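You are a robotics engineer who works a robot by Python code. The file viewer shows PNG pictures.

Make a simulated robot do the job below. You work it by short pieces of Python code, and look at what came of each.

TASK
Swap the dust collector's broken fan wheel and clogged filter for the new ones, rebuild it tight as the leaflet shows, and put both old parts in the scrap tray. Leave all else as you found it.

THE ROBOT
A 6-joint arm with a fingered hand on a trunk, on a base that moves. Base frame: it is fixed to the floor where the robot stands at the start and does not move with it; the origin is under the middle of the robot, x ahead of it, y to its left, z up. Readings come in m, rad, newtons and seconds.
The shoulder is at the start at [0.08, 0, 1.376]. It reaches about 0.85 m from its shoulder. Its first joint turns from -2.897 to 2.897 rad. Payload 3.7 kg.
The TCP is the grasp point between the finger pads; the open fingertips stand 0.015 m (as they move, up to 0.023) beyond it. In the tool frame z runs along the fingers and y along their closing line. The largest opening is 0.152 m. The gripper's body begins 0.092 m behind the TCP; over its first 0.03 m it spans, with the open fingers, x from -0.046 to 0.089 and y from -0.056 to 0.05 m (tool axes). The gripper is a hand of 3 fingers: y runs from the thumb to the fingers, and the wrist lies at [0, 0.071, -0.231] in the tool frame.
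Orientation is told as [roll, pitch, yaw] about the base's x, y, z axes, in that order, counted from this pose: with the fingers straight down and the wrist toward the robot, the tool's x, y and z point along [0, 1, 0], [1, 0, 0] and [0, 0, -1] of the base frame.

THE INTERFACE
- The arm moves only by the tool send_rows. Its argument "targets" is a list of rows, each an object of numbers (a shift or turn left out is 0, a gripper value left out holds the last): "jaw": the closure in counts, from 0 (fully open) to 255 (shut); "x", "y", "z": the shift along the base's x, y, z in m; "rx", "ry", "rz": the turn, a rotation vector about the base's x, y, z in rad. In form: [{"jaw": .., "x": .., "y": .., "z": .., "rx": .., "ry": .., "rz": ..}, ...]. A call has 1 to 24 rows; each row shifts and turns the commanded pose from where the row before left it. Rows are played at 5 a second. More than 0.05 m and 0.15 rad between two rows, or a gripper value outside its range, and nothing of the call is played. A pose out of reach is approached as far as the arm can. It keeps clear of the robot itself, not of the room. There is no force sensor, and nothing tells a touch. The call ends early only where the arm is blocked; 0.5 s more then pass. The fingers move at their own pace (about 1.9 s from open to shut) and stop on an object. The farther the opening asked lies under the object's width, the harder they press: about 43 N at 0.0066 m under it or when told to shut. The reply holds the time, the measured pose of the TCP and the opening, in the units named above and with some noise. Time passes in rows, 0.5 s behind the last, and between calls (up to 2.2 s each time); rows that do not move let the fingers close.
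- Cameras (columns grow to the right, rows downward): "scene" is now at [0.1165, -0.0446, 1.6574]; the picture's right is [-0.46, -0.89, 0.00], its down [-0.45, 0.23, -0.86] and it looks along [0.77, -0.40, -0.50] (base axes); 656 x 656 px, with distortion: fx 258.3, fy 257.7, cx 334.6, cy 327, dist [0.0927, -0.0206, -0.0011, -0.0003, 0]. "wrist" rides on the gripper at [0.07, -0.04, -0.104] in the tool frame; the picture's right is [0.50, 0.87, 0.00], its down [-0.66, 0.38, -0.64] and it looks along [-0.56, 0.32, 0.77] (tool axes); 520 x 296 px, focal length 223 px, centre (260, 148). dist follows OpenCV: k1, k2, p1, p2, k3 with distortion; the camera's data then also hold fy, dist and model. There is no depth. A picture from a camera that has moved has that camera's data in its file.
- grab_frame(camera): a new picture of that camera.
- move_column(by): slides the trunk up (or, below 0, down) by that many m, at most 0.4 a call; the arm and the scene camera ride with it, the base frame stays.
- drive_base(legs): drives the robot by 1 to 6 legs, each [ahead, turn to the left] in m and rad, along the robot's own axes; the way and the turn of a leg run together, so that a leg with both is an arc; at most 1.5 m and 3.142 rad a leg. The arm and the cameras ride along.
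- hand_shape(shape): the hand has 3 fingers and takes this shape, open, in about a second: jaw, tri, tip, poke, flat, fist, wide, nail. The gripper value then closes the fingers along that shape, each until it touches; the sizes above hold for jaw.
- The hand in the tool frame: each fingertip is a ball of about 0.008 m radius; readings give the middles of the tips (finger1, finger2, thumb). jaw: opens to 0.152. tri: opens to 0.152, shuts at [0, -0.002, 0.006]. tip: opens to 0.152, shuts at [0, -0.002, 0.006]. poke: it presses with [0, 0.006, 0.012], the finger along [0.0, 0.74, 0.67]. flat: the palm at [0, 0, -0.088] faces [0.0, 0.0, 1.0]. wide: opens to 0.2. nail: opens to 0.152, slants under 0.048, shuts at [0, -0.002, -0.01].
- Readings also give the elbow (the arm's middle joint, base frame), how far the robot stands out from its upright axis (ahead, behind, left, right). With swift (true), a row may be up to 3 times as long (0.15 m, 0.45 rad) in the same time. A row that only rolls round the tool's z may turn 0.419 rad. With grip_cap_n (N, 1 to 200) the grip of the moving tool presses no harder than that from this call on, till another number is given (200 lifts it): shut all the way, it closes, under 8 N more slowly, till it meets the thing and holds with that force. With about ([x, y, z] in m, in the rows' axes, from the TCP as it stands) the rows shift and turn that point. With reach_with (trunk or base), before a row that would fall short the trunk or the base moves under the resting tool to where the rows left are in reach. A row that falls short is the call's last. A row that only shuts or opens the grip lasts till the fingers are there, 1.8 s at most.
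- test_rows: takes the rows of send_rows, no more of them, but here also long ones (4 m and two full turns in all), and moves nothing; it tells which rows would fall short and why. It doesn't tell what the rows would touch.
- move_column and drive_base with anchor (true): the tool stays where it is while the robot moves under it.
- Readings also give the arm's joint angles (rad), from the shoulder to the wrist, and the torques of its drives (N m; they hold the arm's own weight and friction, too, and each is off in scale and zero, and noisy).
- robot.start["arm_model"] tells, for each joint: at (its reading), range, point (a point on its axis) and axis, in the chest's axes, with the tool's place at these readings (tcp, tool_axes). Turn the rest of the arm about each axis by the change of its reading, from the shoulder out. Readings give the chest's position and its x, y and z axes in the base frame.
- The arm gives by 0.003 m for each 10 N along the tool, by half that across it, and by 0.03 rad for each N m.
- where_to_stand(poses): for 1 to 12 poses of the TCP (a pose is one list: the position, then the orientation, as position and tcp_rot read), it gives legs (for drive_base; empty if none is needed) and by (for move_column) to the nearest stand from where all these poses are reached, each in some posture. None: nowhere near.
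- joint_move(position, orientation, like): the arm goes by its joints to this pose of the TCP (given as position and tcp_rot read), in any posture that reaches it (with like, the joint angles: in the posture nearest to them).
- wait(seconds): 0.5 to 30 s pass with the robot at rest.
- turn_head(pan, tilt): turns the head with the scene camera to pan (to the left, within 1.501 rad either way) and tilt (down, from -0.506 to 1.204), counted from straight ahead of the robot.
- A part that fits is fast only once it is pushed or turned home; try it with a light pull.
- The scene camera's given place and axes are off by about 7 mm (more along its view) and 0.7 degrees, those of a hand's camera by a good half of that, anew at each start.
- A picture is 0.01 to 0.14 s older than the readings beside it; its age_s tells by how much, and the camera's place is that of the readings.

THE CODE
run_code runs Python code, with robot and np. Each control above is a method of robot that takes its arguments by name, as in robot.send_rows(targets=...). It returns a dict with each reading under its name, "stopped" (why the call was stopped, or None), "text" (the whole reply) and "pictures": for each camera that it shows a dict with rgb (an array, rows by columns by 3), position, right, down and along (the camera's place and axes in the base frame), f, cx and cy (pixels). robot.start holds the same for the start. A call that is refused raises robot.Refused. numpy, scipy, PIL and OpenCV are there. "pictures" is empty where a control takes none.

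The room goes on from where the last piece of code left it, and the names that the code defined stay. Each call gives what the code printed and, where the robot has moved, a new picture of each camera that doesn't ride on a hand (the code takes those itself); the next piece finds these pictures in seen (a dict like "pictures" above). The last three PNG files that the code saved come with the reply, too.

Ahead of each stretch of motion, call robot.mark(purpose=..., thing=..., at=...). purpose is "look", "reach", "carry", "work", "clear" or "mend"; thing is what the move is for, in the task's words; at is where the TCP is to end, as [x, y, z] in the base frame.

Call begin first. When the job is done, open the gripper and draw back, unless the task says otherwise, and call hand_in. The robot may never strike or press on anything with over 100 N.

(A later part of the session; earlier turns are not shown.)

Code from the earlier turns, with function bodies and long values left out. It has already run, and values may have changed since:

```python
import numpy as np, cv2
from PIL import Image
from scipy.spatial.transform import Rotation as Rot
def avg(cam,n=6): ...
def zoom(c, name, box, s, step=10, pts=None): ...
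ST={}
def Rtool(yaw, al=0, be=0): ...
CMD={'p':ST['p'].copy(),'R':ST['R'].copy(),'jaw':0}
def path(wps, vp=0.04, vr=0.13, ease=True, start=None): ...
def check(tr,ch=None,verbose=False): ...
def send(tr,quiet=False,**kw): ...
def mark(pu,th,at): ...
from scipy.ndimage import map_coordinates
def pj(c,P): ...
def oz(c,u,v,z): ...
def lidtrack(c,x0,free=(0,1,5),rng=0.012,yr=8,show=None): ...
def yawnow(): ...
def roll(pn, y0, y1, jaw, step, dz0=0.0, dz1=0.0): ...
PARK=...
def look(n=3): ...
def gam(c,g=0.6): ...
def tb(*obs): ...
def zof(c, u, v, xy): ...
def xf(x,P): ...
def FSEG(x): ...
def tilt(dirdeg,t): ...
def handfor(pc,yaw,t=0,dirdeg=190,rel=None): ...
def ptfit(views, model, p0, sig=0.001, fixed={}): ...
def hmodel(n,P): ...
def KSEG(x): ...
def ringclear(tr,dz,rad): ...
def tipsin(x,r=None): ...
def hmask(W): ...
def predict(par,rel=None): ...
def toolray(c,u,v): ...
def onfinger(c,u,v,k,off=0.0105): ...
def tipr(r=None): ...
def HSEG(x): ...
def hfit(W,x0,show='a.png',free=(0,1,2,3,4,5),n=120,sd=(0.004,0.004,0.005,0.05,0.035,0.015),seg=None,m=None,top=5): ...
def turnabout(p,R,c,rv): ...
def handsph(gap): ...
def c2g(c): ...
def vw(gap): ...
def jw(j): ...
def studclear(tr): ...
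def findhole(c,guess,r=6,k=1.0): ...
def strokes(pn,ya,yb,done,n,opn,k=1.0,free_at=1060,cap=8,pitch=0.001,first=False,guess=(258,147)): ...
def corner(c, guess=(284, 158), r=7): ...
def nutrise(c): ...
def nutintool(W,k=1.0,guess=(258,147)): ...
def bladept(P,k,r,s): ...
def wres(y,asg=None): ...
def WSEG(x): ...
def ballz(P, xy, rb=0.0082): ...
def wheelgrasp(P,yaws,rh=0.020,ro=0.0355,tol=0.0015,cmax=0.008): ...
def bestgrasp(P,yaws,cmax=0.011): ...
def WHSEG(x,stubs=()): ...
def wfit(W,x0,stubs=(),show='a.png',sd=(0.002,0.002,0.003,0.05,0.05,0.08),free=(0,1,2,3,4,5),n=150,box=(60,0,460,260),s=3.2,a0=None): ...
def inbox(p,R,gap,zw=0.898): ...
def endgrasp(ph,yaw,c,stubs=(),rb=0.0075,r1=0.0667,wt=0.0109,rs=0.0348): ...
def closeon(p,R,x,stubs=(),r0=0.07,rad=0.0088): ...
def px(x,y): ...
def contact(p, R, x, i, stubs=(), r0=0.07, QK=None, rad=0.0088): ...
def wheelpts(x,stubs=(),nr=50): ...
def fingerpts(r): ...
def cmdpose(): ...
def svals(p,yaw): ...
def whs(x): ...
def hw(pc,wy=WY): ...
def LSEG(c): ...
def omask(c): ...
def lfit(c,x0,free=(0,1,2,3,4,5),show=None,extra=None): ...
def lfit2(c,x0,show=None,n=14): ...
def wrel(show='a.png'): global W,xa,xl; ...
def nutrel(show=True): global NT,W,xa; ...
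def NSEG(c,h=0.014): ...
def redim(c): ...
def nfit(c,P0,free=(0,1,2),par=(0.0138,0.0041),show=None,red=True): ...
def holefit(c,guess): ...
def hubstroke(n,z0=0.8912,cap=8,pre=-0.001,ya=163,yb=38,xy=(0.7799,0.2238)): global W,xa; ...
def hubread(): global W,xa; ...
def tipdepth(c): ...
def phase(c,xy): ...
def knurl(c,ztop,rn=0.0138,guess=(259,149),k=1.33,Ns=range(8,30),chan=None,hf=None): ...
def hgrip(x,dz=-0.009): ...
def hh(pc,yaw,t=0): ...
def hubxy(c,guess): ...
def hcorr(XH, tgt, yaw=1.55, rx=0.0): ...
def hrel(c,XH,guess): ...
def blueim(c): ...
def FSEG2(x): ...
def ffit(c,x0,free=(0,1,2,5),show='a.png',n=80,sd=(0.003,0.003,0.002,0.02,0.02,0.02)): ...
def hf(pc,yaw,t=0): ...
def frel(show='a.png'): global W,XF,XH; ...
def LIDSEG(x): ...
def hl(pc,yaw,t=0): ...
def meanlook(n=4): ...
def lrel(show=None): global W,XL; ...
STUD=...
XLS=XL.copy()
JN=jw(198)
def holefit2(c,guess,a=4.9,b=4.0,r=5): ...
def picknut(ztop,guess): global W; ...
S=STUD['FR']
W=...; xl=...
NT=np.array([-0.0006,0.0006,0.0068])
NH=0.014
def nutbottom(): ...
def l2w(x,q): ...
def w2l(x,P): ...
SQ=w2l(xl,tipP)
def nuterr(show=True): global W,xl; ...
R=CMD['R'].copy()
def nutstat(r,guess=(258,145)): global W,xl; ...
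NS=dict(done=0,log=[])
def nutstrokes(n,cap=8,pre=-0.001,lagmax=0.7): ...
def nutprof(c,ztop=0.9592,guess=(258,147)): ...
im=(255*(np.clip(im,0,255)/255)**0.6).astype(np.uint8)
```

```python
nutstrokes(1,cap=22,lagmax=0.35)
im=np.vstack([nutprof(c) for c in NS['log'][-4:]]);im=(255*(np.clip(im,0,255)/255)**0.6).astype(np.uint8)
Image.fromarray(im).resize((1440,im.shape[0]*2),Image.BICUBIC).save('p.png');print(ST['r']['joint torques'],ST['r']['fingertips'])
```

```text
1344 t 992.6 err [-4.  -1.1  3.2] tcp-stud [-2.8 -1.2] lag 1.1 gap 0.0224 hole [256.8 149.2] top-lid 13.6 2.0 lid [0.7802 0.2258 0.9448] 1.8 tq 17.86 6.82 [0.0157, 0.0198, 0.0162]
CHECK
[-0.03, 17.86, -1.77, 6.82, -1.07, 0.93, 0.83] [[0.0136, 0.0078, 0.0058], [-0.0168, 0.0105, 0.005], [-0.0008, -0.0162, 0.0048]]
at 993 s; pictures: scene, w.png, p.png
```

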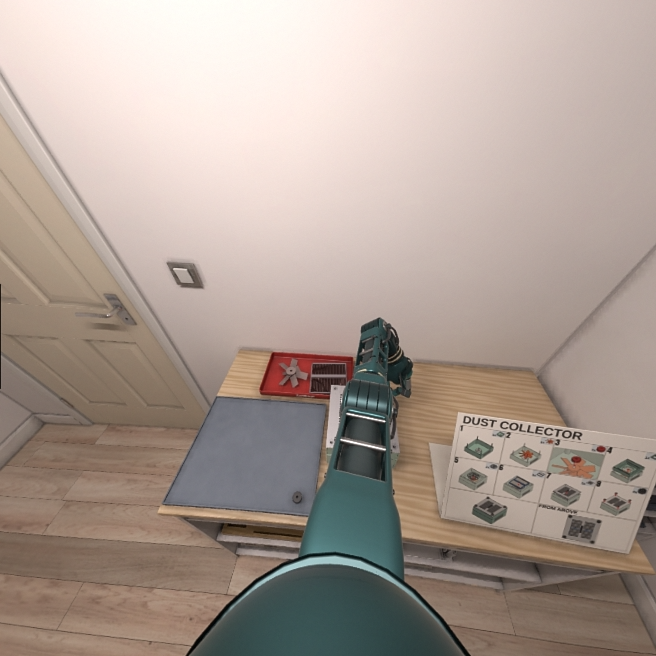

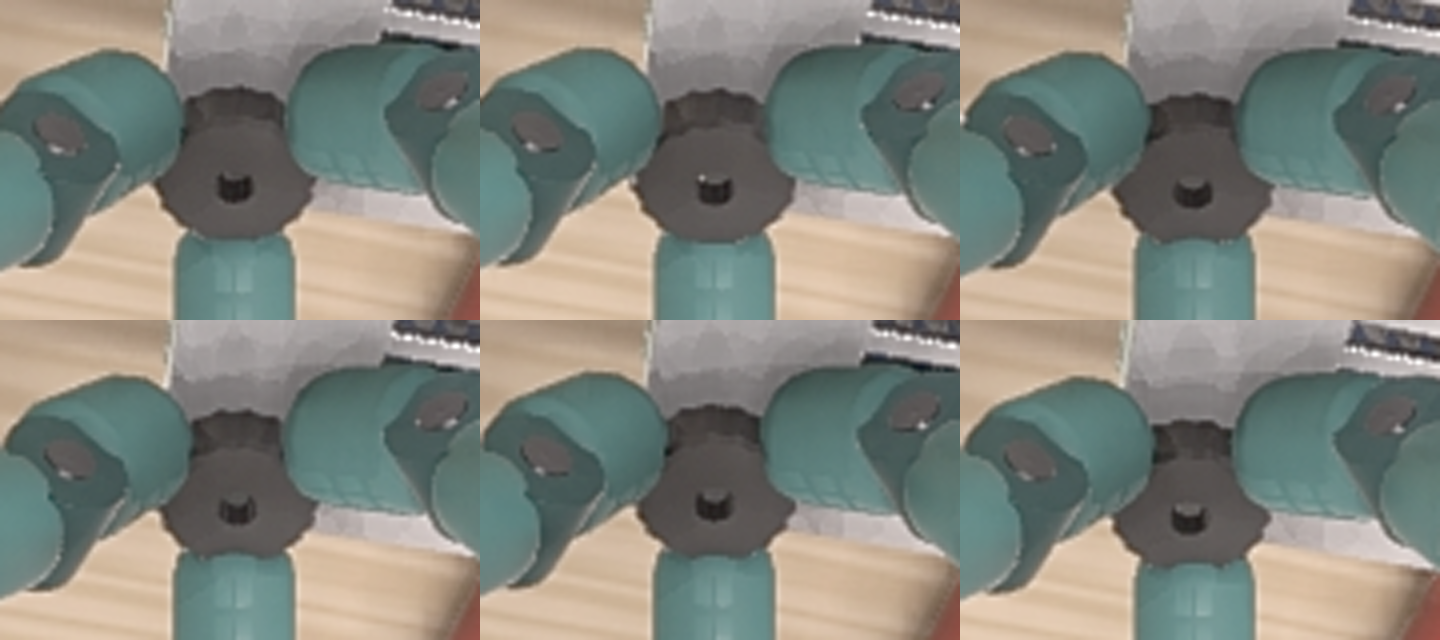

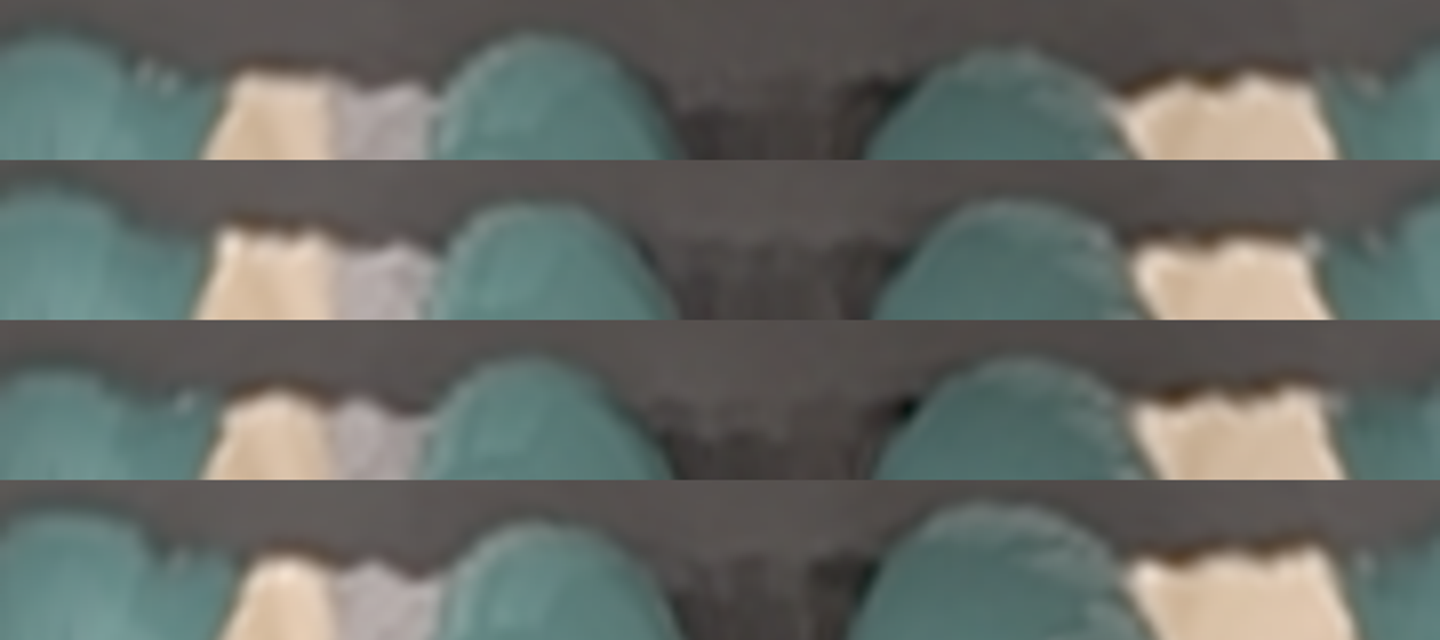

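```python
Sc=avg('scene',8);zoom(Sc,'s.png',(430,400,656,565),6,20)
import os;print([f for f in os.listdir('.') if f.endswith('.png')][:80])
```

```text
['a.png', 'c.png', 's.png', 'p.png', 'w.png', 'l.png', 'b.png']
at 993 s; pictures: s.png
```

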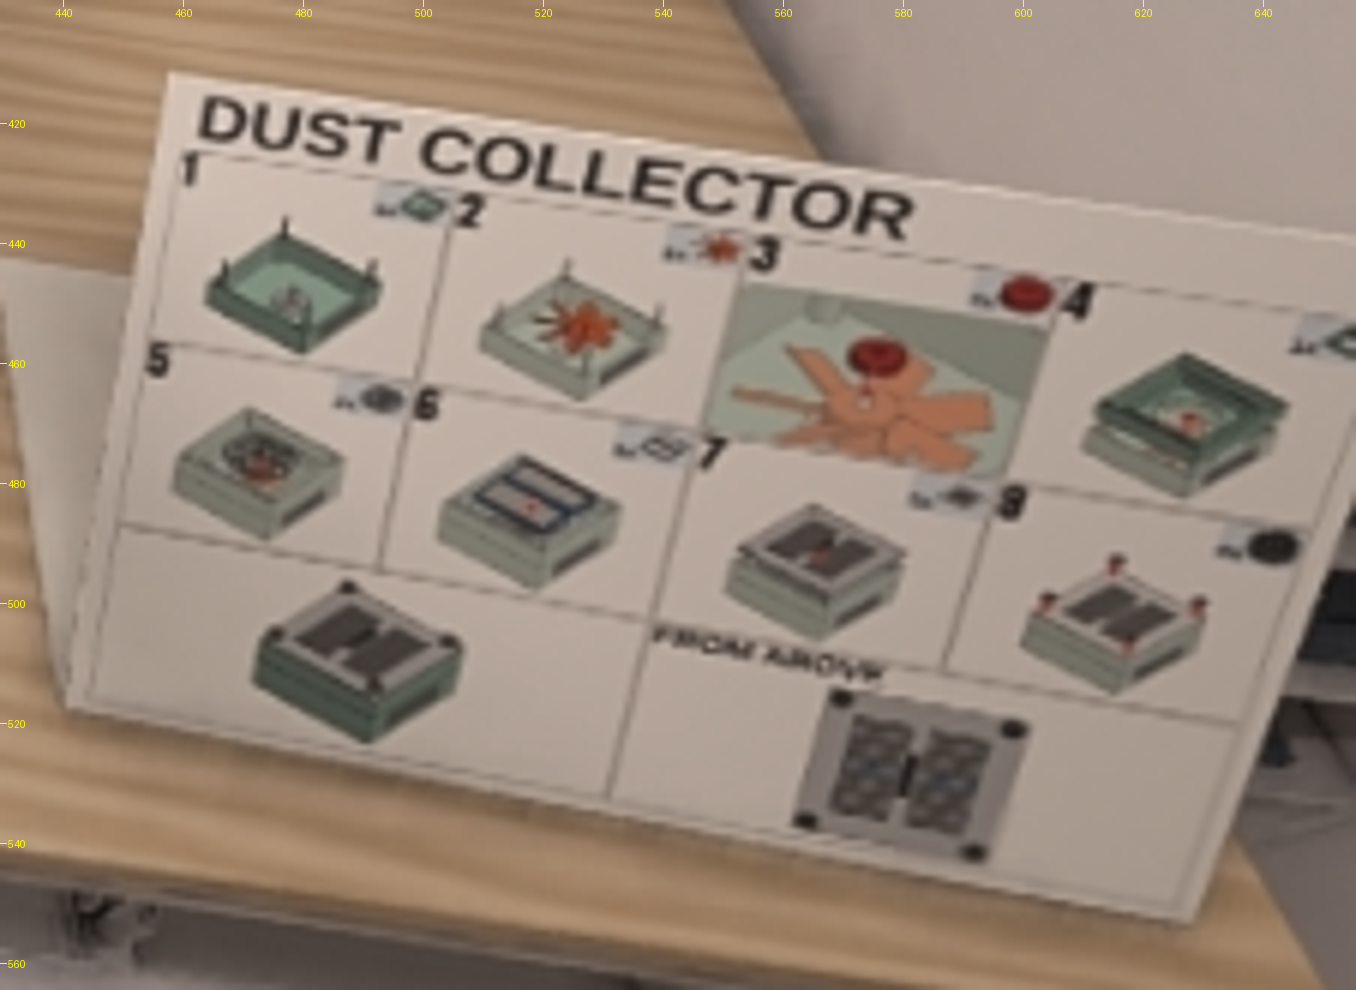

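```python
def tonut(key,yaw,mid,zs,go=True):
    global W
    P=PARK[key];R0=CMD['R'].copy();p0=CMD['p'].copy();R=Rtool(yaw);y0=yawnow();ph=np.r_[P[:2],zs+0.042]
    t1=[(p0,R0,JN)];t2=path([(p0+[0,0,0.025],R0,JN)]+[(p,Rtool(y),JN) for p,y in mid]+[(ph+[0,0,0.05],R,JN),(ph,R,JN)],vp=0.042,start=t1[0])
    bad=check(t1+t2);studclear(t2[2:])
    if bad or not go: return
    mark('clear','tightened lid nut',p0+[0,0,0.025]);send(t1,quiet=True,grip_cap_n=8)
    mark('reach','next black lid nut',np.r_[P[:2],zs+0.014]);send(t2);W=look();g=pj(W,np.r_[P[:2],zs+0.014][None])[0];print('expected px',g)
    zoom(gam(W),'w.png',(200,80,320,170),9,10,pts=[g])
tonut('FL',174,[([0.84,0.17,1.015],100),([0.72,0.30,1.02],150),([0.62,0.375,0.995],174)],0.839,go=False)
```

```text
rows 20 bad [] d 0.308..0.604 maxdq 0.21 {'armleaf': (0.208, 0), 'handleaf': (0.102, 4), 'wall': (0.163, 0), 'table': (0.032, 19), 'col': (-0.002, 0), 'armcol': (0.148, 7), 'tN': (0.131, 0), 'tF': (0.214, 0), 'tR': (0.13, 0), 'tL': (0.317, 19)}
studs/walls (0.036, 0)
at 993 s; pictures: none, as the robot has not moved
```

```python
tonut('FL',174,[([0.84,0.17,1.015],100),([0.72,0.30,1.02],150),([0.62,0.375,0.995],174)],0.839)
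```

```text
rows 20 bad [] d 0.308..0.604 maxdq 0.21 {'armleaf': (0.208, 0), 'handleaf': (0.102, 4), 'wall': (0.163, 0), 'table': (0.032, 19), 'col': (-0.002, 0), 'armcol': (0.148, 7), 'tN': (0.131, 0), 'tF': (0.214, 0), 'tR': (0.13, 0), 'tL': (0.317, 19)}
studs/walls (0.036, 0)
t 998.5 p [0.5804 0.3904 0.8824] err mm [-4.4  1.1  1.4] fk-cam [-1.4 -0.8 -0.2] deg [0.2 0.1 0.1] gap 0.0347 tq [-1.01, 1.95, -1.82, 6.56, -0.54, 0.53, 0.03]
expected px [253.02813372 118.93148507]
at 998 s; pictures: scene, w.png
```

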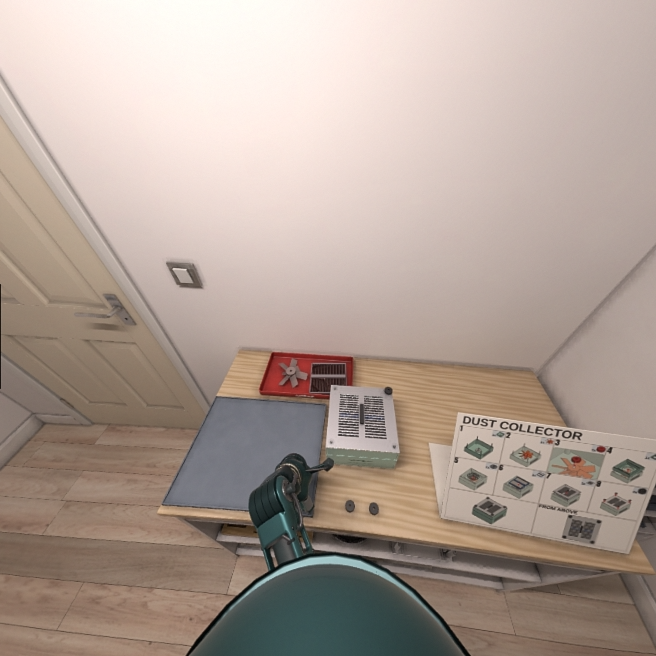

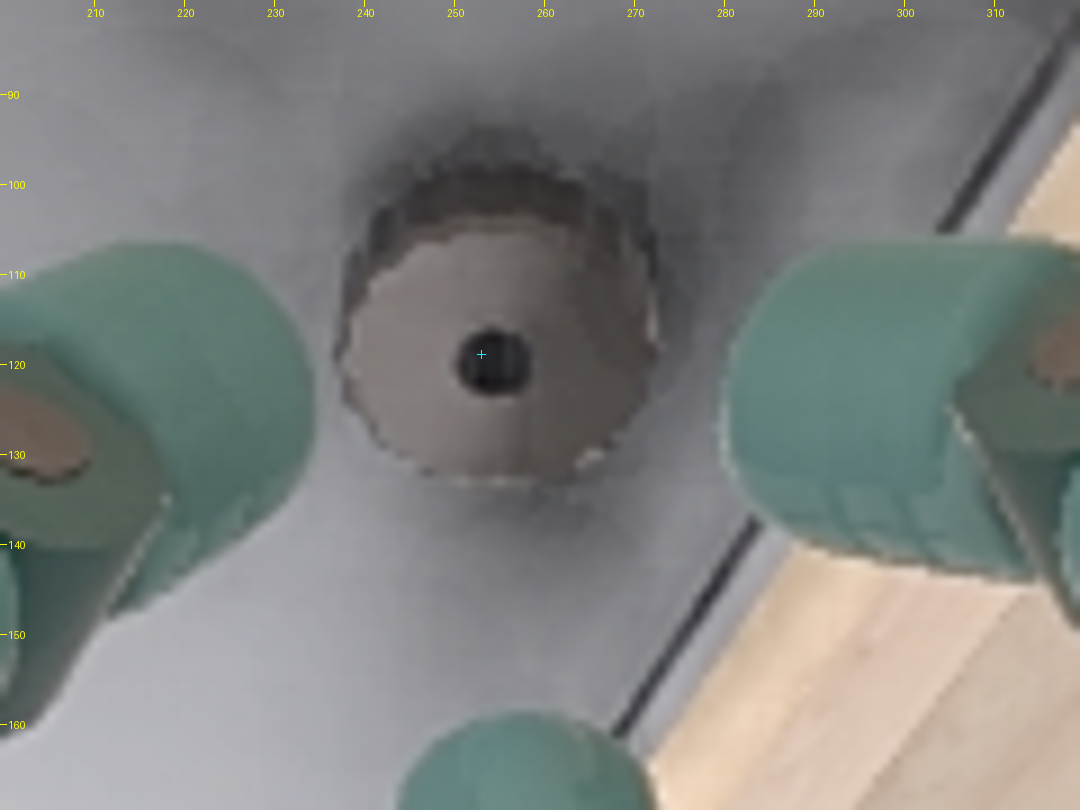

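```python
def picknut2(ztop,zc,guess):
    global W
    R=CMD['R'].copy();Wh=W;h=holefit2(W,guess,4.1,3.8,4);P=oz(W,h[0],h[1],ztop);print('hover',np.round(h,2),np.round(P,4))
    pc=np.r_[P[:2]-(ST['pm']-CMD['p'])[:2]*0.7,zc]
    tr=path([(pc+[0,0,0.012],R,JN),(pc,R,JN)],vp=0.012)
    if check(tr) or np.linalg.norm(pc[:2]-CMD['p'][:2])>0.008: return None
    send(tr,grip_cap_n=8);W=look();h2=findhole(W,(258,146),7);Pt=tb((Wh,h[0],h[1]),(W,h2[0],h2[1]))[0];P2=oz(W,h2[0],h2[1],ztop);e=(P2-ST['pm'])*[1,1,0];print('low',np.round(h2,2),np.round(P2,4),np.round(e*1e3,1),'tri',np.round(Pt,4))
    if np.linalg.norm(e)>0.004: zoom(gam(W),'w.png',(190,90,330,200),8,10);return None
    mv=np.linalg.norm(e)>0.0015;pc=CMD['p']+e*0.8*mv
    send([(pc,R,JN)]*int(mv)+[(pc,R,255)],grip_cap_n=8);W=look();print(tipr());P=nutintool(W,guess=(258,146));zoom(gam(W),'w.png',(190,90,330,200),8,10)
    return P
Pn=picknut2(0.851,0.852,(254.3,119.7))
```

```text
hover [254.37 119.85   4.27   3.75] [0.5831 0.3908 0.851 ]
rows 4 bad [] d 0.379..0.399 maxdq 0.04 {'armleaf': (0.367, 2), 'handleaf': (0.283, 2), 'wall': (0.446, 1), 'table': (0.003, 3), 'col': (0.035, 3), 'armcol': (0.173, 3), 'tN': (0.236, 3), 'tF': (0.424, 2), 'tR': (0.264, 3), 'tL': (0.311, 3)}
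t 999.6 p [0.5834 0.3894 0.8537] err mm [-2.7 -0.7  1.7] fk-cam [-1.   0.   0.7] deg [0.  0.  0.2] gap 0.0347 tq [-1.62, 2.17, -2.03, 6.69, -0.53, 0.59, 0.06]
low [257.75 147.  ] [0.5831 0.3902 0.851 ] [-0.3  0.8 -0. ] tri [0.5823 0.3924 0.8482]
t 1000.7 p [0.5836 0.3896 0.854 ] err mm [-2.6 -0.5  2. ] fk-cam [-0.6  0.3  1. ] deg [0.1 0.  0.2] gap 0.0217 tq [-1.47, 1.99, -1.53, 6.27, -0.53, 0.63, 0.08]
[[0.0184, 0.0063], [0.0182, 0.0048], [0.0176, 0.0065]]
hole (np.float64(257.5), np.float64(147.0)) nut top in tool [-0.0002 -0.0002  0.0017] tips centre [0.0002 0.0005]
at 1001 s; pictures: scene, w.png
```

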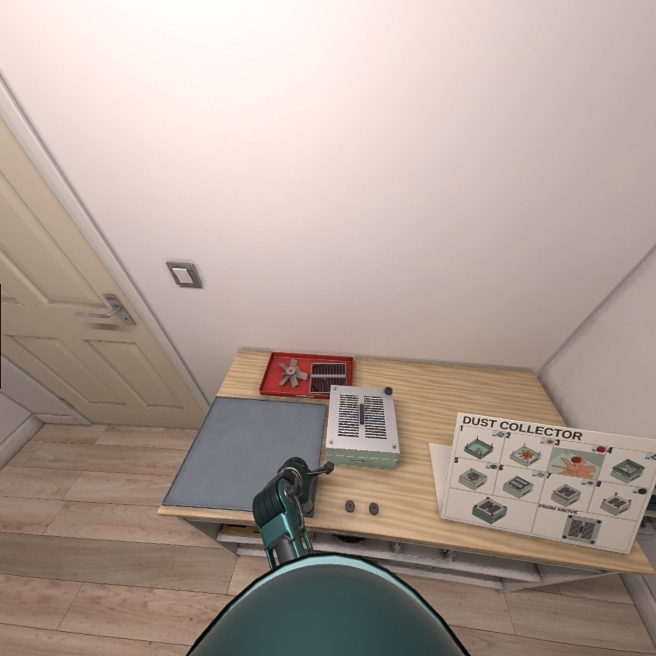

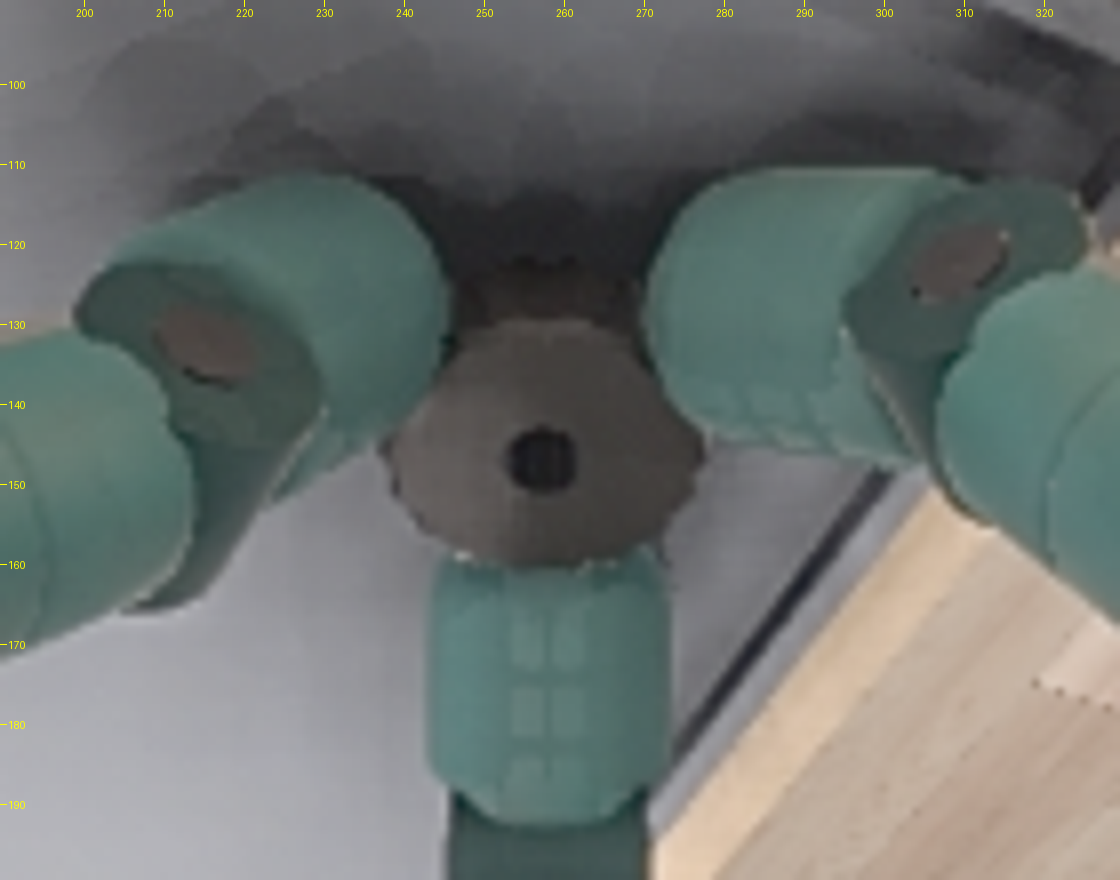

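```python
CD=np.array([0.868,-0.496,0])
def nutNT(W,along=-0.0008):
    h=findhole(W,(258,146),5);o,d=toolray(W,*h);t=(along-o@CD)/(d@CD);return o+t*d
def tostud(key,yaw,mid,go=True):
    global W,xl,NT,S,R
    R=Rtool(yaw);S=STUD[key]+np.r_[xl[:2]-XLS[:2],0];R0=CMD['R'].copy();p0=CMD['p'].copy();NT=nutNT(W)
    tr=path([(p0+[0,0,0.04],R0,255)]+[(p,Rtool(y),255) for p,y in mid]+[(np.r_[S[:2]+[0.0012,0.0005],0.9557+0.026+NT[2]+NH-0.002],R,255)],vp=0.04)
    bad=check(tr);studclear(tr)
    if bad or not go: return
    mark('carry','black lid nut to its stud',np.r_[S[:2],0.965]);send(tr,grip_cap_n=8);W=look();NT=nutNT(W);print('NT',np.round(NT,4),tipr())
    xl=lidtrack(W,xl,free=(0,1,2,5),rng=0.004,yr=1.5)
    pp=pj(W,np.array([np.r_[S[:2],0.9557],np.r_[S[:2],0.9454]]));print(pp);zoom(gam(W),'w.png',(220,85,300,160),13,5,pts=pp)
tostud('FL',176,[([0.615,0.383,0.97],174),([0.68,0.368,1.012],176),([0.80,0.335,1.015],176)])
```

```text
rows 11 bad [] d 0.320..0.498 maxdq 0.19 {'armleaf': (0.276, 10), 'handleaf': (0.254, 7), 'wall': (0.174, 10), 'table': (0.023, 0), 'col': (0.036, 10), 'armcol': (0.146, 10), 'tN': (0.124, 10), 'tF': (0.225, 10), 'tR': (0.133, 10), 'tL': (0.283, 10)}
studs/walls (0.023, 10)
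t 1003.4 p [0.8618 0.3166 1.0006] err mm [-3.3  1.1  4.3] fk-cam [-0.9 -0.9 -0.4] deg [ 0.1  0.3 -0.2] gap 0.0225 tq [-1.66, 12.7, -1.69, 6.9, -0.32, 0.76, 0.06]
NT [-0.0011 -0.0003  0.0021] [[0.0175, 0.0054], [0.0182, 0.0048], [0.0176, 0.0065]]
lid [0.7791 0.2242 0.9451] deg [ 0.23 -0.14  1.4 ] corr -0.90
[[256.30310067 108.41655562]
 [256.38552253 101.85546308]]
at 1003 s; pictures: scene, w.png
```

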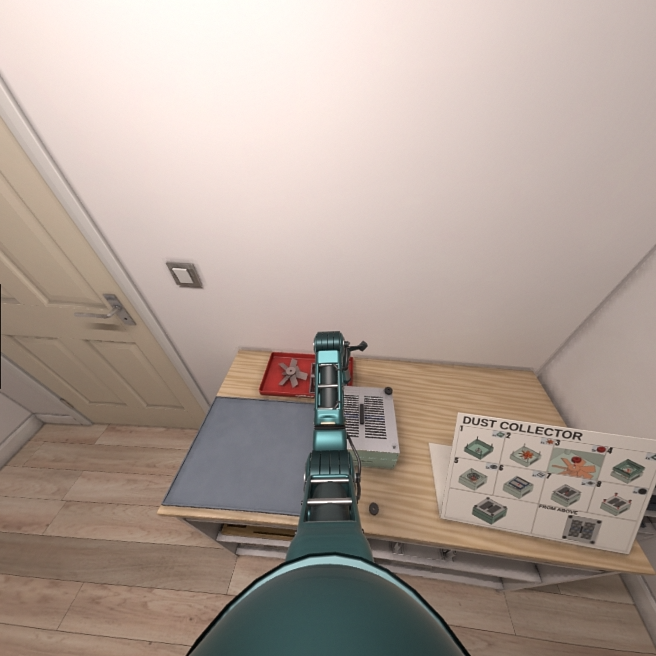

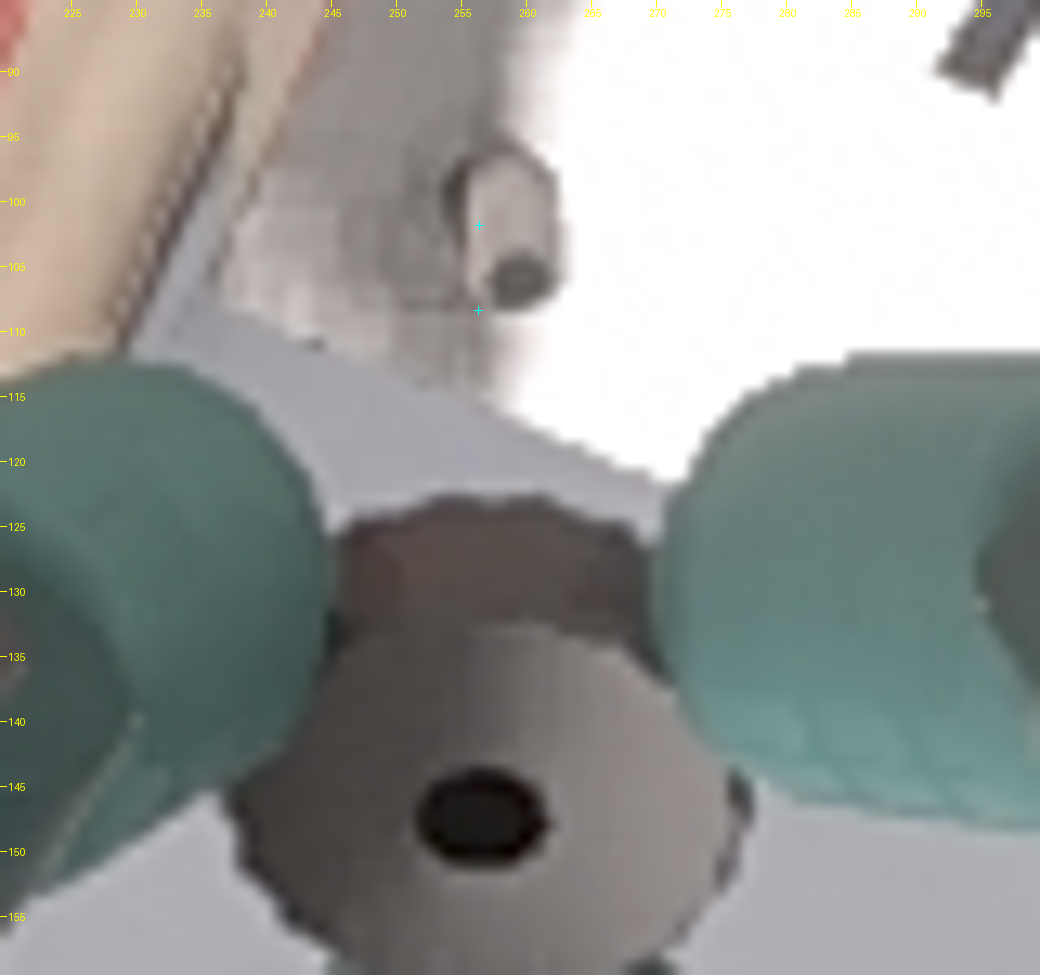

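```python
def studpx(u,v):
    global SQ
    tipP=oz(W,u,v,xl[2]+0.0098);SQ=w2l(xl,tipP);e=tipP-nutbottom();print('tip',np.round(tipP,4),'in lid',np.round(SQ,4),'e',np.round(e*1e3,1));return e
def down1(e,h=0.003):
    p1=CMD['p']+[e[0],e[1],e[2]+h];tr=path([(p1+[0,0,0.008],R,255),(p1,R,255)],vp=0.01)
    if not check(tr): send(tr,grip_cap_n=8);return nuterr()
e=studpx(259.3,106.0);e=down1(e)
```

```text
tip [0.8626 0.3126 0.9549] in lid [0.0856 0.0864 0.0092] e [  0.4  -5.1 -29.6]
rows 4 bad [] d 0.500..0.509 maxdq 0.03 {'armleaf': (0.269, 3), 'handleaf': (0.264, 2), 'wall': (0.174, 0), 'table': (0.12, 3), 'col': (0.009, 3), 'armcol': (0.14, 3), 'tN': (0.097, 3), 'tF': (0.209, 3), 'tR': (0.107, 3), 'tL': (0.275, 3)}
t 1004.7 p [0.8629 0.3103 0.9727] err mm [-2.6 -0.2  3.1] fk-cam [-0.5 -1.1  0. ] deg [ 0.1  0.1 -0.3] gap 0.0228 tq [-1.59, 13.62, -1.59, 6.16, -0.26, 0.79, 0.06]
lid [0.7796 0.2238 0.9458] 1.44 tip-nutbottom mm [-0.3  0.9 -1.1] hole (np.float64(256.5), np.float64(147.25)) [[0.0175, 0.0054], [0.0182, 0.0048], [0.0176, 0.0065]]
at 1005 s; pictures: scene, w.png
```

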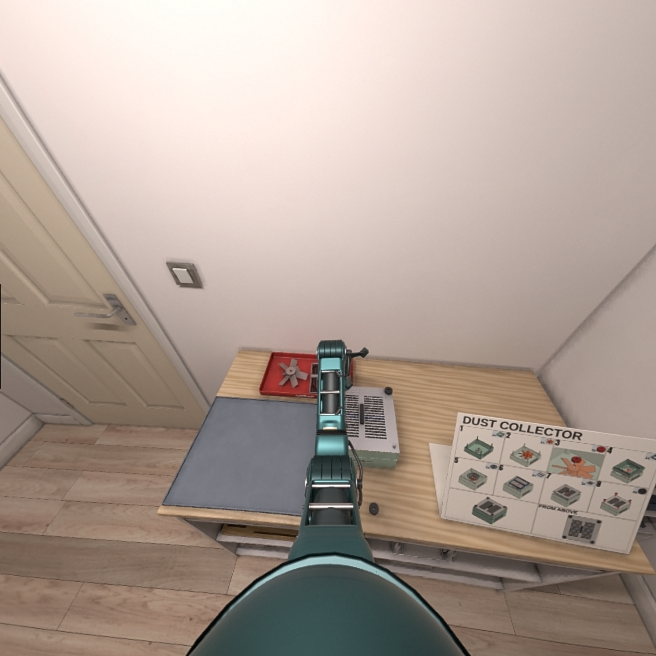

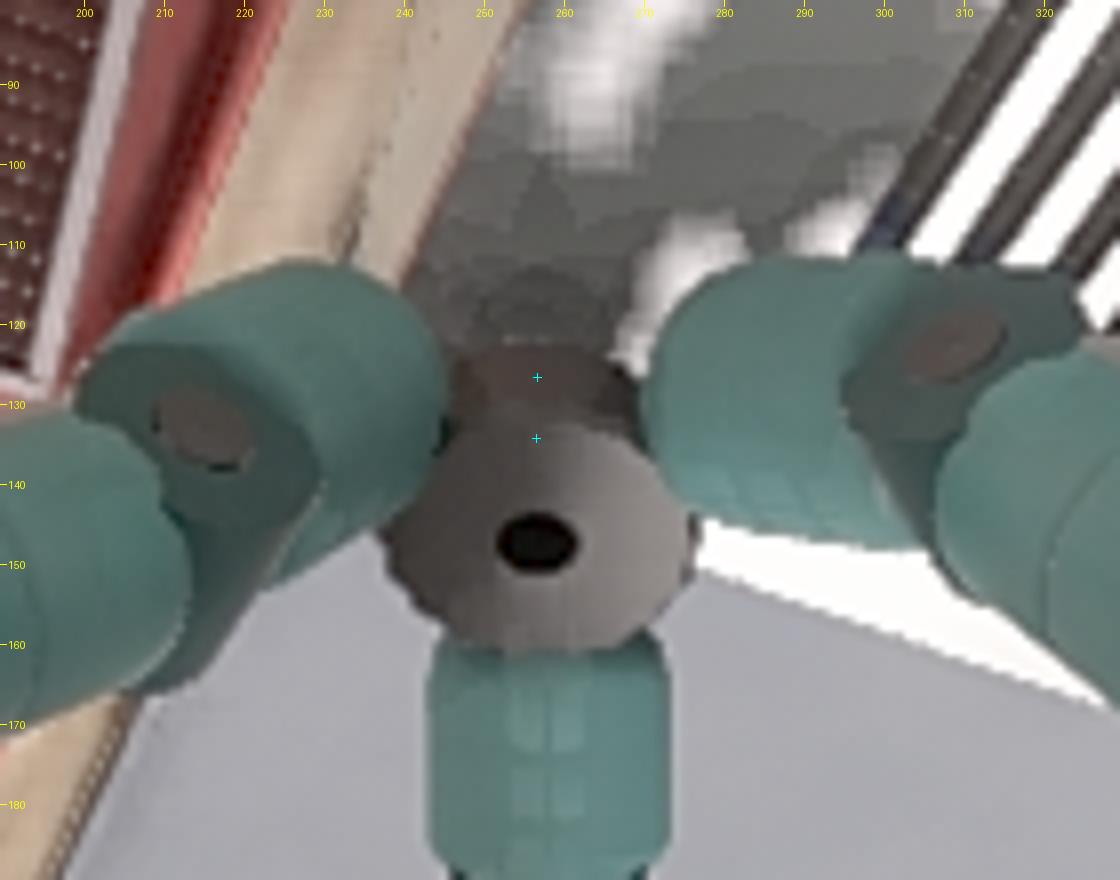

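```python
p1=CMD['p']+[-0.00015,0.0016,0]
tr=[(p1,R,255),(p1+[0,0,-0.0025],R,255),(p1+[0,0,-0.005],R,255)]
if not check(tr): send(tr,grip_cap_n=8);e=nuterr()
```

```text
rows 3 bad [] d 0.509..0.511 maxdq 0.01 {'armleaf': (0.27, 1), 'handleaf': (0.264, 2), 'wall': (0.174, 0), 'table': (0.115, 2), 'col': (0.004, 2), 'armcol': (0.138, 2), 'tN': (0.092, 2), 'tF': (0.206, 2), 'tR': (0.103, 2), 'tL': (0.272, 2)}
t 1005.8 p [0.8625 0.3125 0.9668] err mm [-2.9  0.4  2.2] fk-cam [-0.7 -0.8  0. ] deg [ 0.1  0.  -0.2] gap 0.0227 tq [-1.03, 13.57, -1.49, 6.66, -0.21, 0.77, 0.05]
lid [0.7796 0.2247 0.9453] 1.53 tip-nutbottom mm [-0.1 -0.3  4.3] hole (np.float64(256.75), np.float64(147.25)) [[0.018, 0.006], [0.0182, 0.0048], [0.0176, 0.0065]]
at 1006 s; pictures: scene, w.png
```

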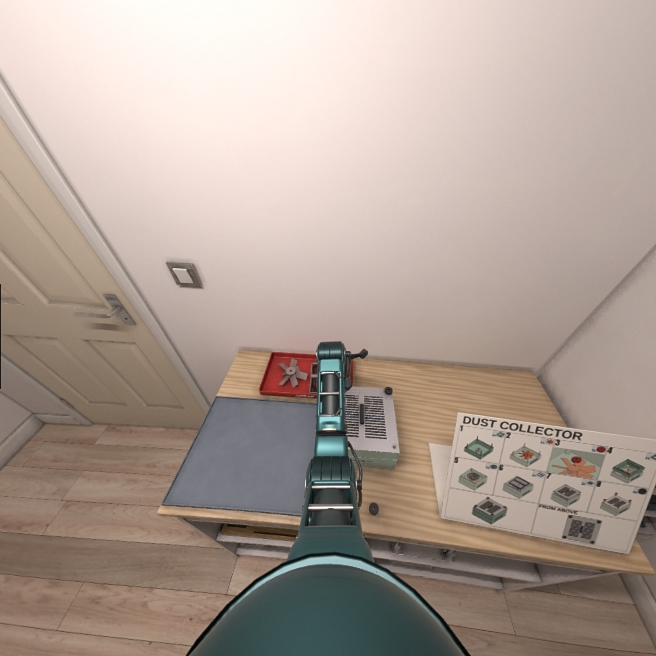

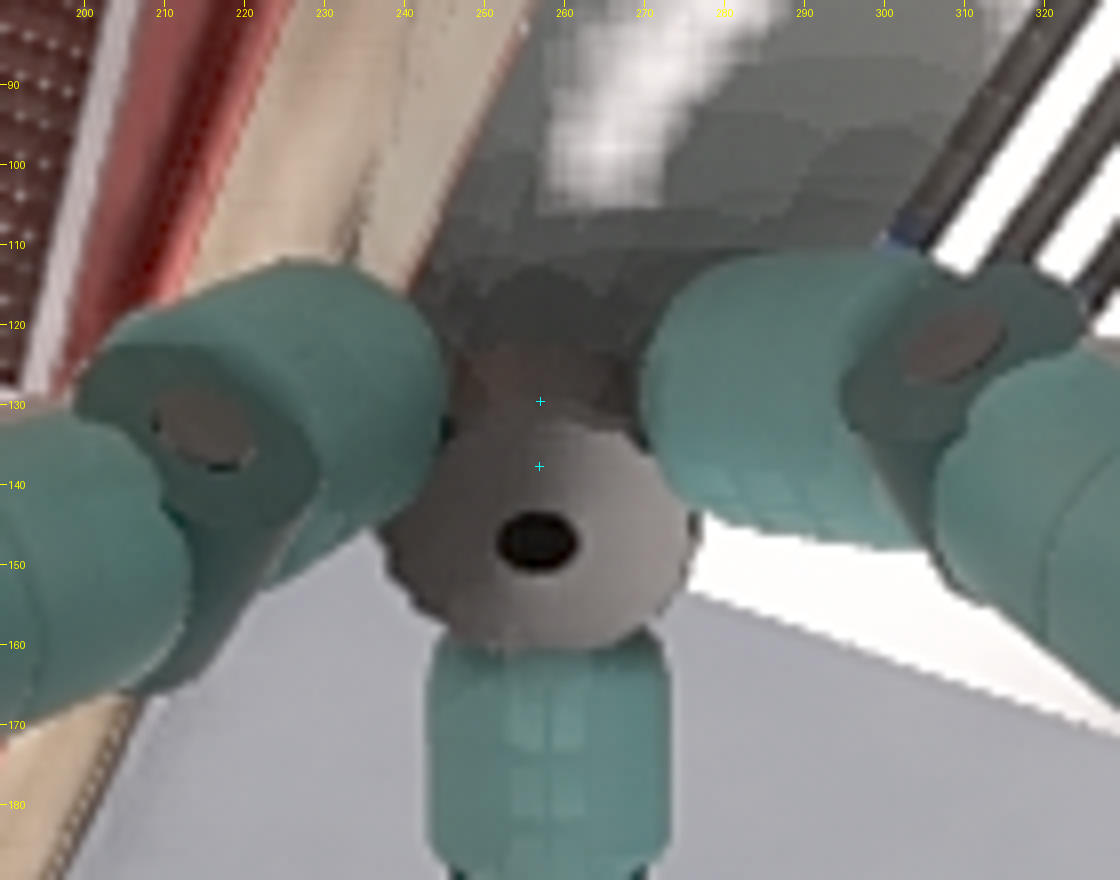

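```python
def firststroke(xy,ya,yb,dz=-0.0042):
    global NS
    mark('work','black lid nut on its stud',np.r_[S[:2],0.963]);NS=dict(done=0,log=[],xy=xy,ya=ya,yb=yb,z0=0.9568)
    p1=CMD['p']+[0,0,dz];pn=np.r_[xy,p1[2]-0.006]
    tr=[(p1-[0,0,dz/2],R,255),(p1,R,255)]+roll(pn,ya,yb,255,0.26)
    if check(tr): return
    r=send(tr,quiet=True,grip_cap_n=8);NS['done']=ya-yb;nutstat(r,guess=(258,147));zoom(gam(W),'a.png',(190,80,330,190),8,10,pts=pj(W,np.array([l2w(xl,SQ),l2w(xl,SQ*[1,1,0])])))
firststroke((0.8651,0.3125),176,74)
```

```text
rows 10 bad [] d 0.512..0.603 maxdq 0.28 {'armleaf': (0.27, 0), 'handleaf': (0.229, 5), 'wall': (0.17, 9), 'table': (0.111, 1), 'col': (-0.0, 1), 'armcol': (0.137, 0), 'tN': (0.088, 1), 'tF': (0.204, 1), 'tR': (0.098, 3), 'tL': (0.264, 4)}
102 t 1008.3 err [-3.1 -0.2  3. ] tcp-stud [-0.8 -0.6] lag 0.2 gap 0.0229 hole [257.2 148. ] top-lid 17.4 1.2 lid [0.78   0.2237 0.9444] 1.9 tq 15.36 5.11 [0.0177, 0.0182, 0.0187]
at 1008 s; pictures: scene, a.png
```

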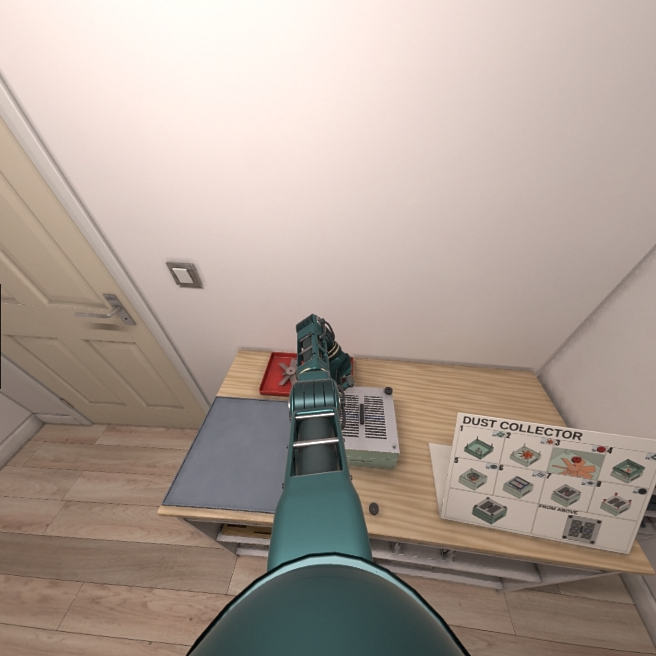

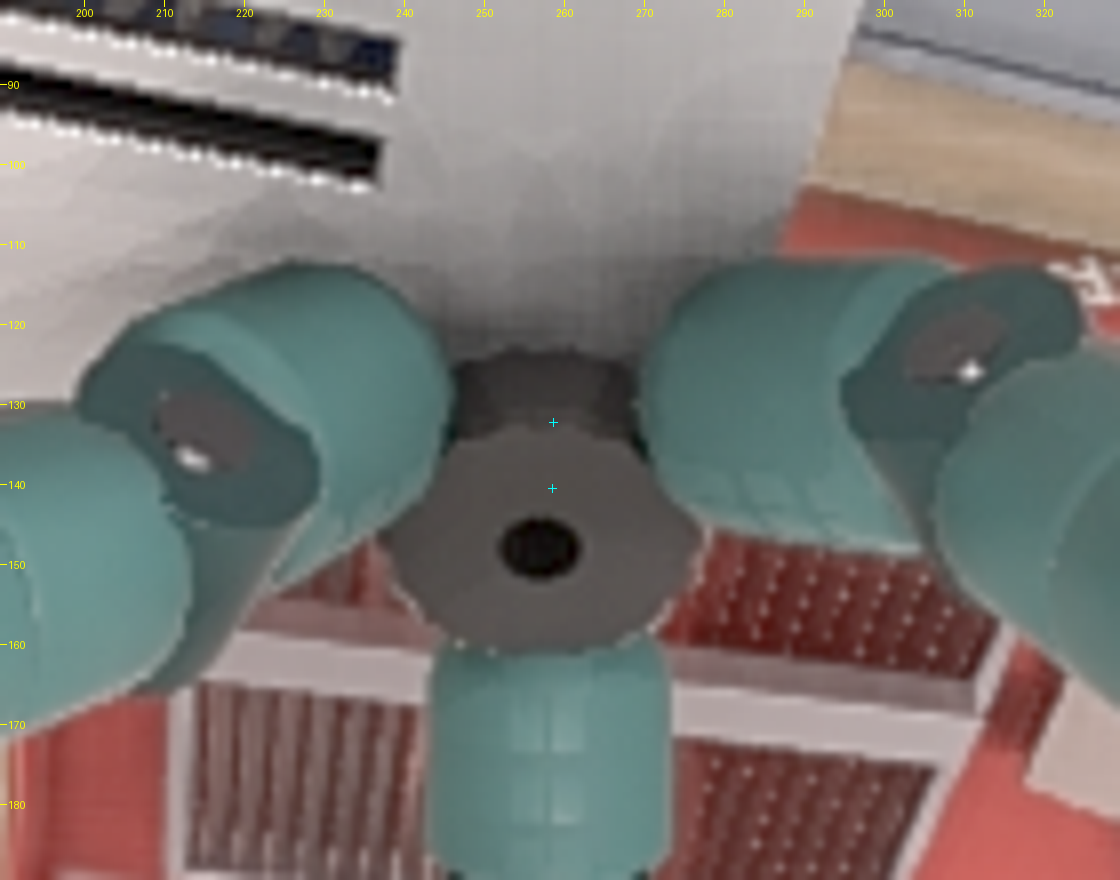

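```python
nutstrokes(4)
```

```text
204 t 1014.2 err [-2.6  0.5  1.7] tcp-stud [-1.1 -0.7] lag -0.2 gap 0.021 hole [257.2 148.2] top-lid 17.1 1.3 lid [0.7808 0.2247 0.9441] 1.8 tq 14.94 4.92 [0.0178, 0.0181, 0.0178]
306 t 1019.7 err [-3.7  0.8  3.1] tcp-stud [-1.2 -0.9] lag -0.1 gap 0.0218 hole [257.2 148. ] top-lid 16.8 1.6 lid [0.7799 0.2252 0.945 ] 1.9 tq 17.14 6.36 [0.0178, 0.0181, 0.0178]
408 t 1025.2 err [-3.3 -0.3  1.7] tcp-stud [-1.  -0.8] lag -0.4 gap 0.0219 hole [257.5 148.5] top-lid 16.5 1.2 lid [0.78   0.224  0.9445] 1.8 tq 16.48 5.16 [0.0178, 0.0181, 0.0189]
510 t 1030.6 err [-2.6 -0.3  2.5] tcp-stud [-0.3 -1.3] lag -0.1 gap 0.0187 hole [258.2 147.2] top-lid 15.9 1.6 lid [0.78   0.2246 0.9449] 1.8 tq 15.39 5.38 [0.0178, 0.0183, 0.0176]
at 1031 s; pictures: scene, w.png
```

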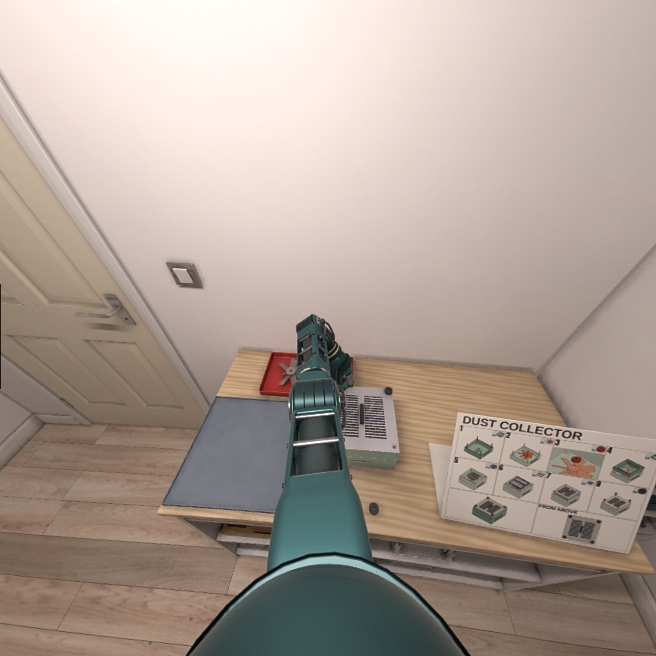

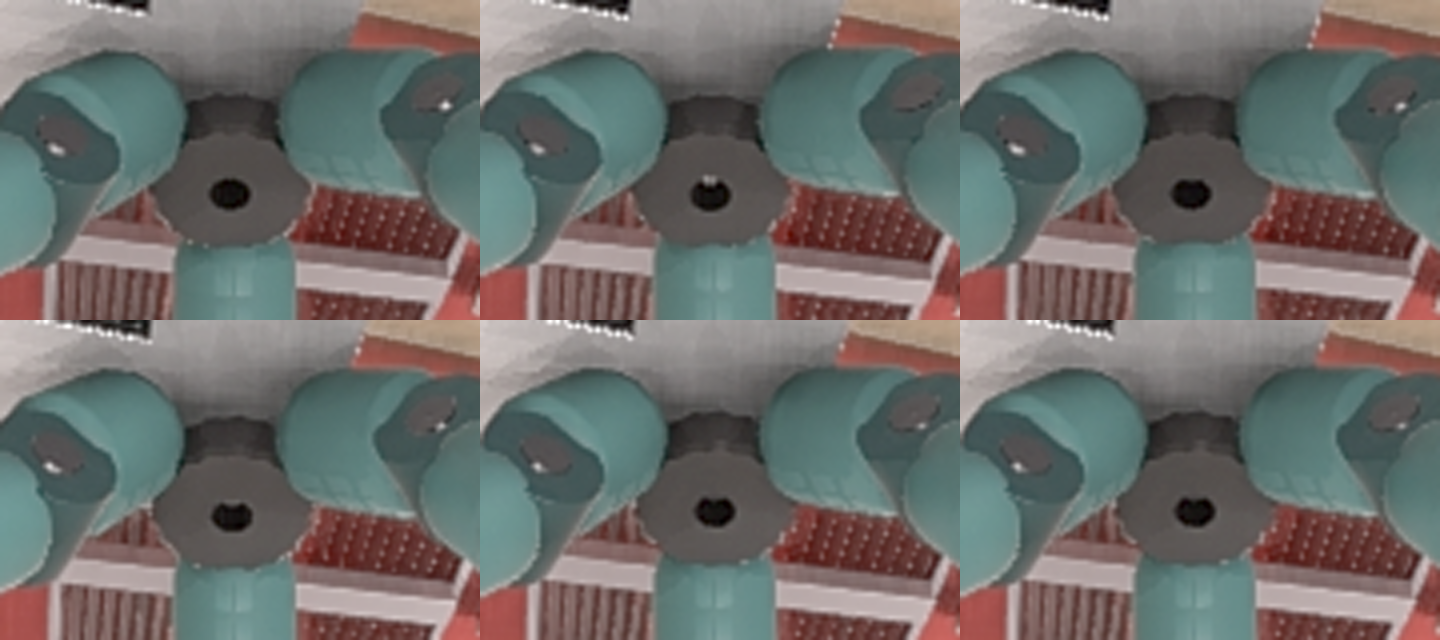

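```python
NS['xy']=(0.8656,0.313)
lagnow=lambda:np.degrees(Rot.from_matrix(ST['R']@CMD['R'].T).as_rotvec()[2])
nutstrokes(5)
if abs(lagnow())<0.6 and NS['done']==1020: nutstrokes(3,cap=21,lagmax=0.45)
```

```text
612 t 1036.0 err [-2.4 -0.8  2.9] tcp-stud [ 0.2 -1. ] lag -0.2 gap 0.0188 hole [258.  146.2] top-lid 16.0 1.4 lid [0.78   0.2244 0.9448] 1.7 tq 15.15 5.28 [0.0183, 0.0176, 0.0176]
714 t 1041.8 err [-3.1  0.1  3. ] tcp-stud [-0.1 -0.4] lag -0.2 gap 0.0216 hole [257.2 146.8] top-lid 15.5 1.2 lid [0.7799 0.2245 0.9453] 1.8 tq 16.21 5.83 [0.0183, 0.0176, 0.0176]
816 t 1047.2 err [-3.4 -0.5  2.7] tcp-stud [-0.8 -0.9] lag -0.3 gap 0.0211 hole [257.5 148. ] top-lid 15.6 1.5 lid [0.7799 0.2247 0.945 ] 1.6 tq 16.16 5.53 [0.0175, 0.0176, 0.0176]
918 t 1052.9 err [-3.3 -1.   2.6] tcp-stud [-0.1 -1.4] lag -0.2 gap 0.0198 hole [258.5 147. ] top-lid 15.1 1.5 lid [0.7796 0.2243 0.9447] 1.8 tq 14.92 4.91 [0.0181, 0.0176, 0.0176]
1020 t 1058.8 err [-2.2 -1.   2.7] tcp-stud [ 0.4 -1.3] lag -0.3 gap 0.0213 hole [258.8 146.2] top-lid 14.9 1.2 lid [0.7804 0.2241 0.9445] 1.9 tq 14.24 3.89 [0.0181, 0.0176, 0.0182]
1122 t 1064.2 err [-2.6  0.6  1.7] tcp-stud [-0.1  1.2] lag -0.1 gap 0.0206 hole [255.  147.2] top-lid 15.2 0.9 lid [0.7802 0.2235 0.9442] 1.7 tq 16.43 5.29 [0.0136, 0.0152, 0.0169]
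1224 t 1071.3 err [-2.4  0.8  2.9] tcp-stud [0.3 2.5] lag -0.1 gap 0.0205 hole [255.  146.2] top-lid 14.9 0.9 lid [0.7797 0.2226 0.9453] 1.6 tq 14.69 4.07 [0.0162, 0.0159, 0.02]
1326 t 1076.7 err [-1.3  0.   1.2] tcp-stud [0.4 1.9] lag 0.2 gap 0.0218 hole [256.  146.5] top-lid 14.9 1.0 lid [0.7807 0.2224 0.9433] 1.6 tq 14.97 4.4 [0.0165, 0.0147, 0.016]
at 1077 s; pictures: scene, w.png
```

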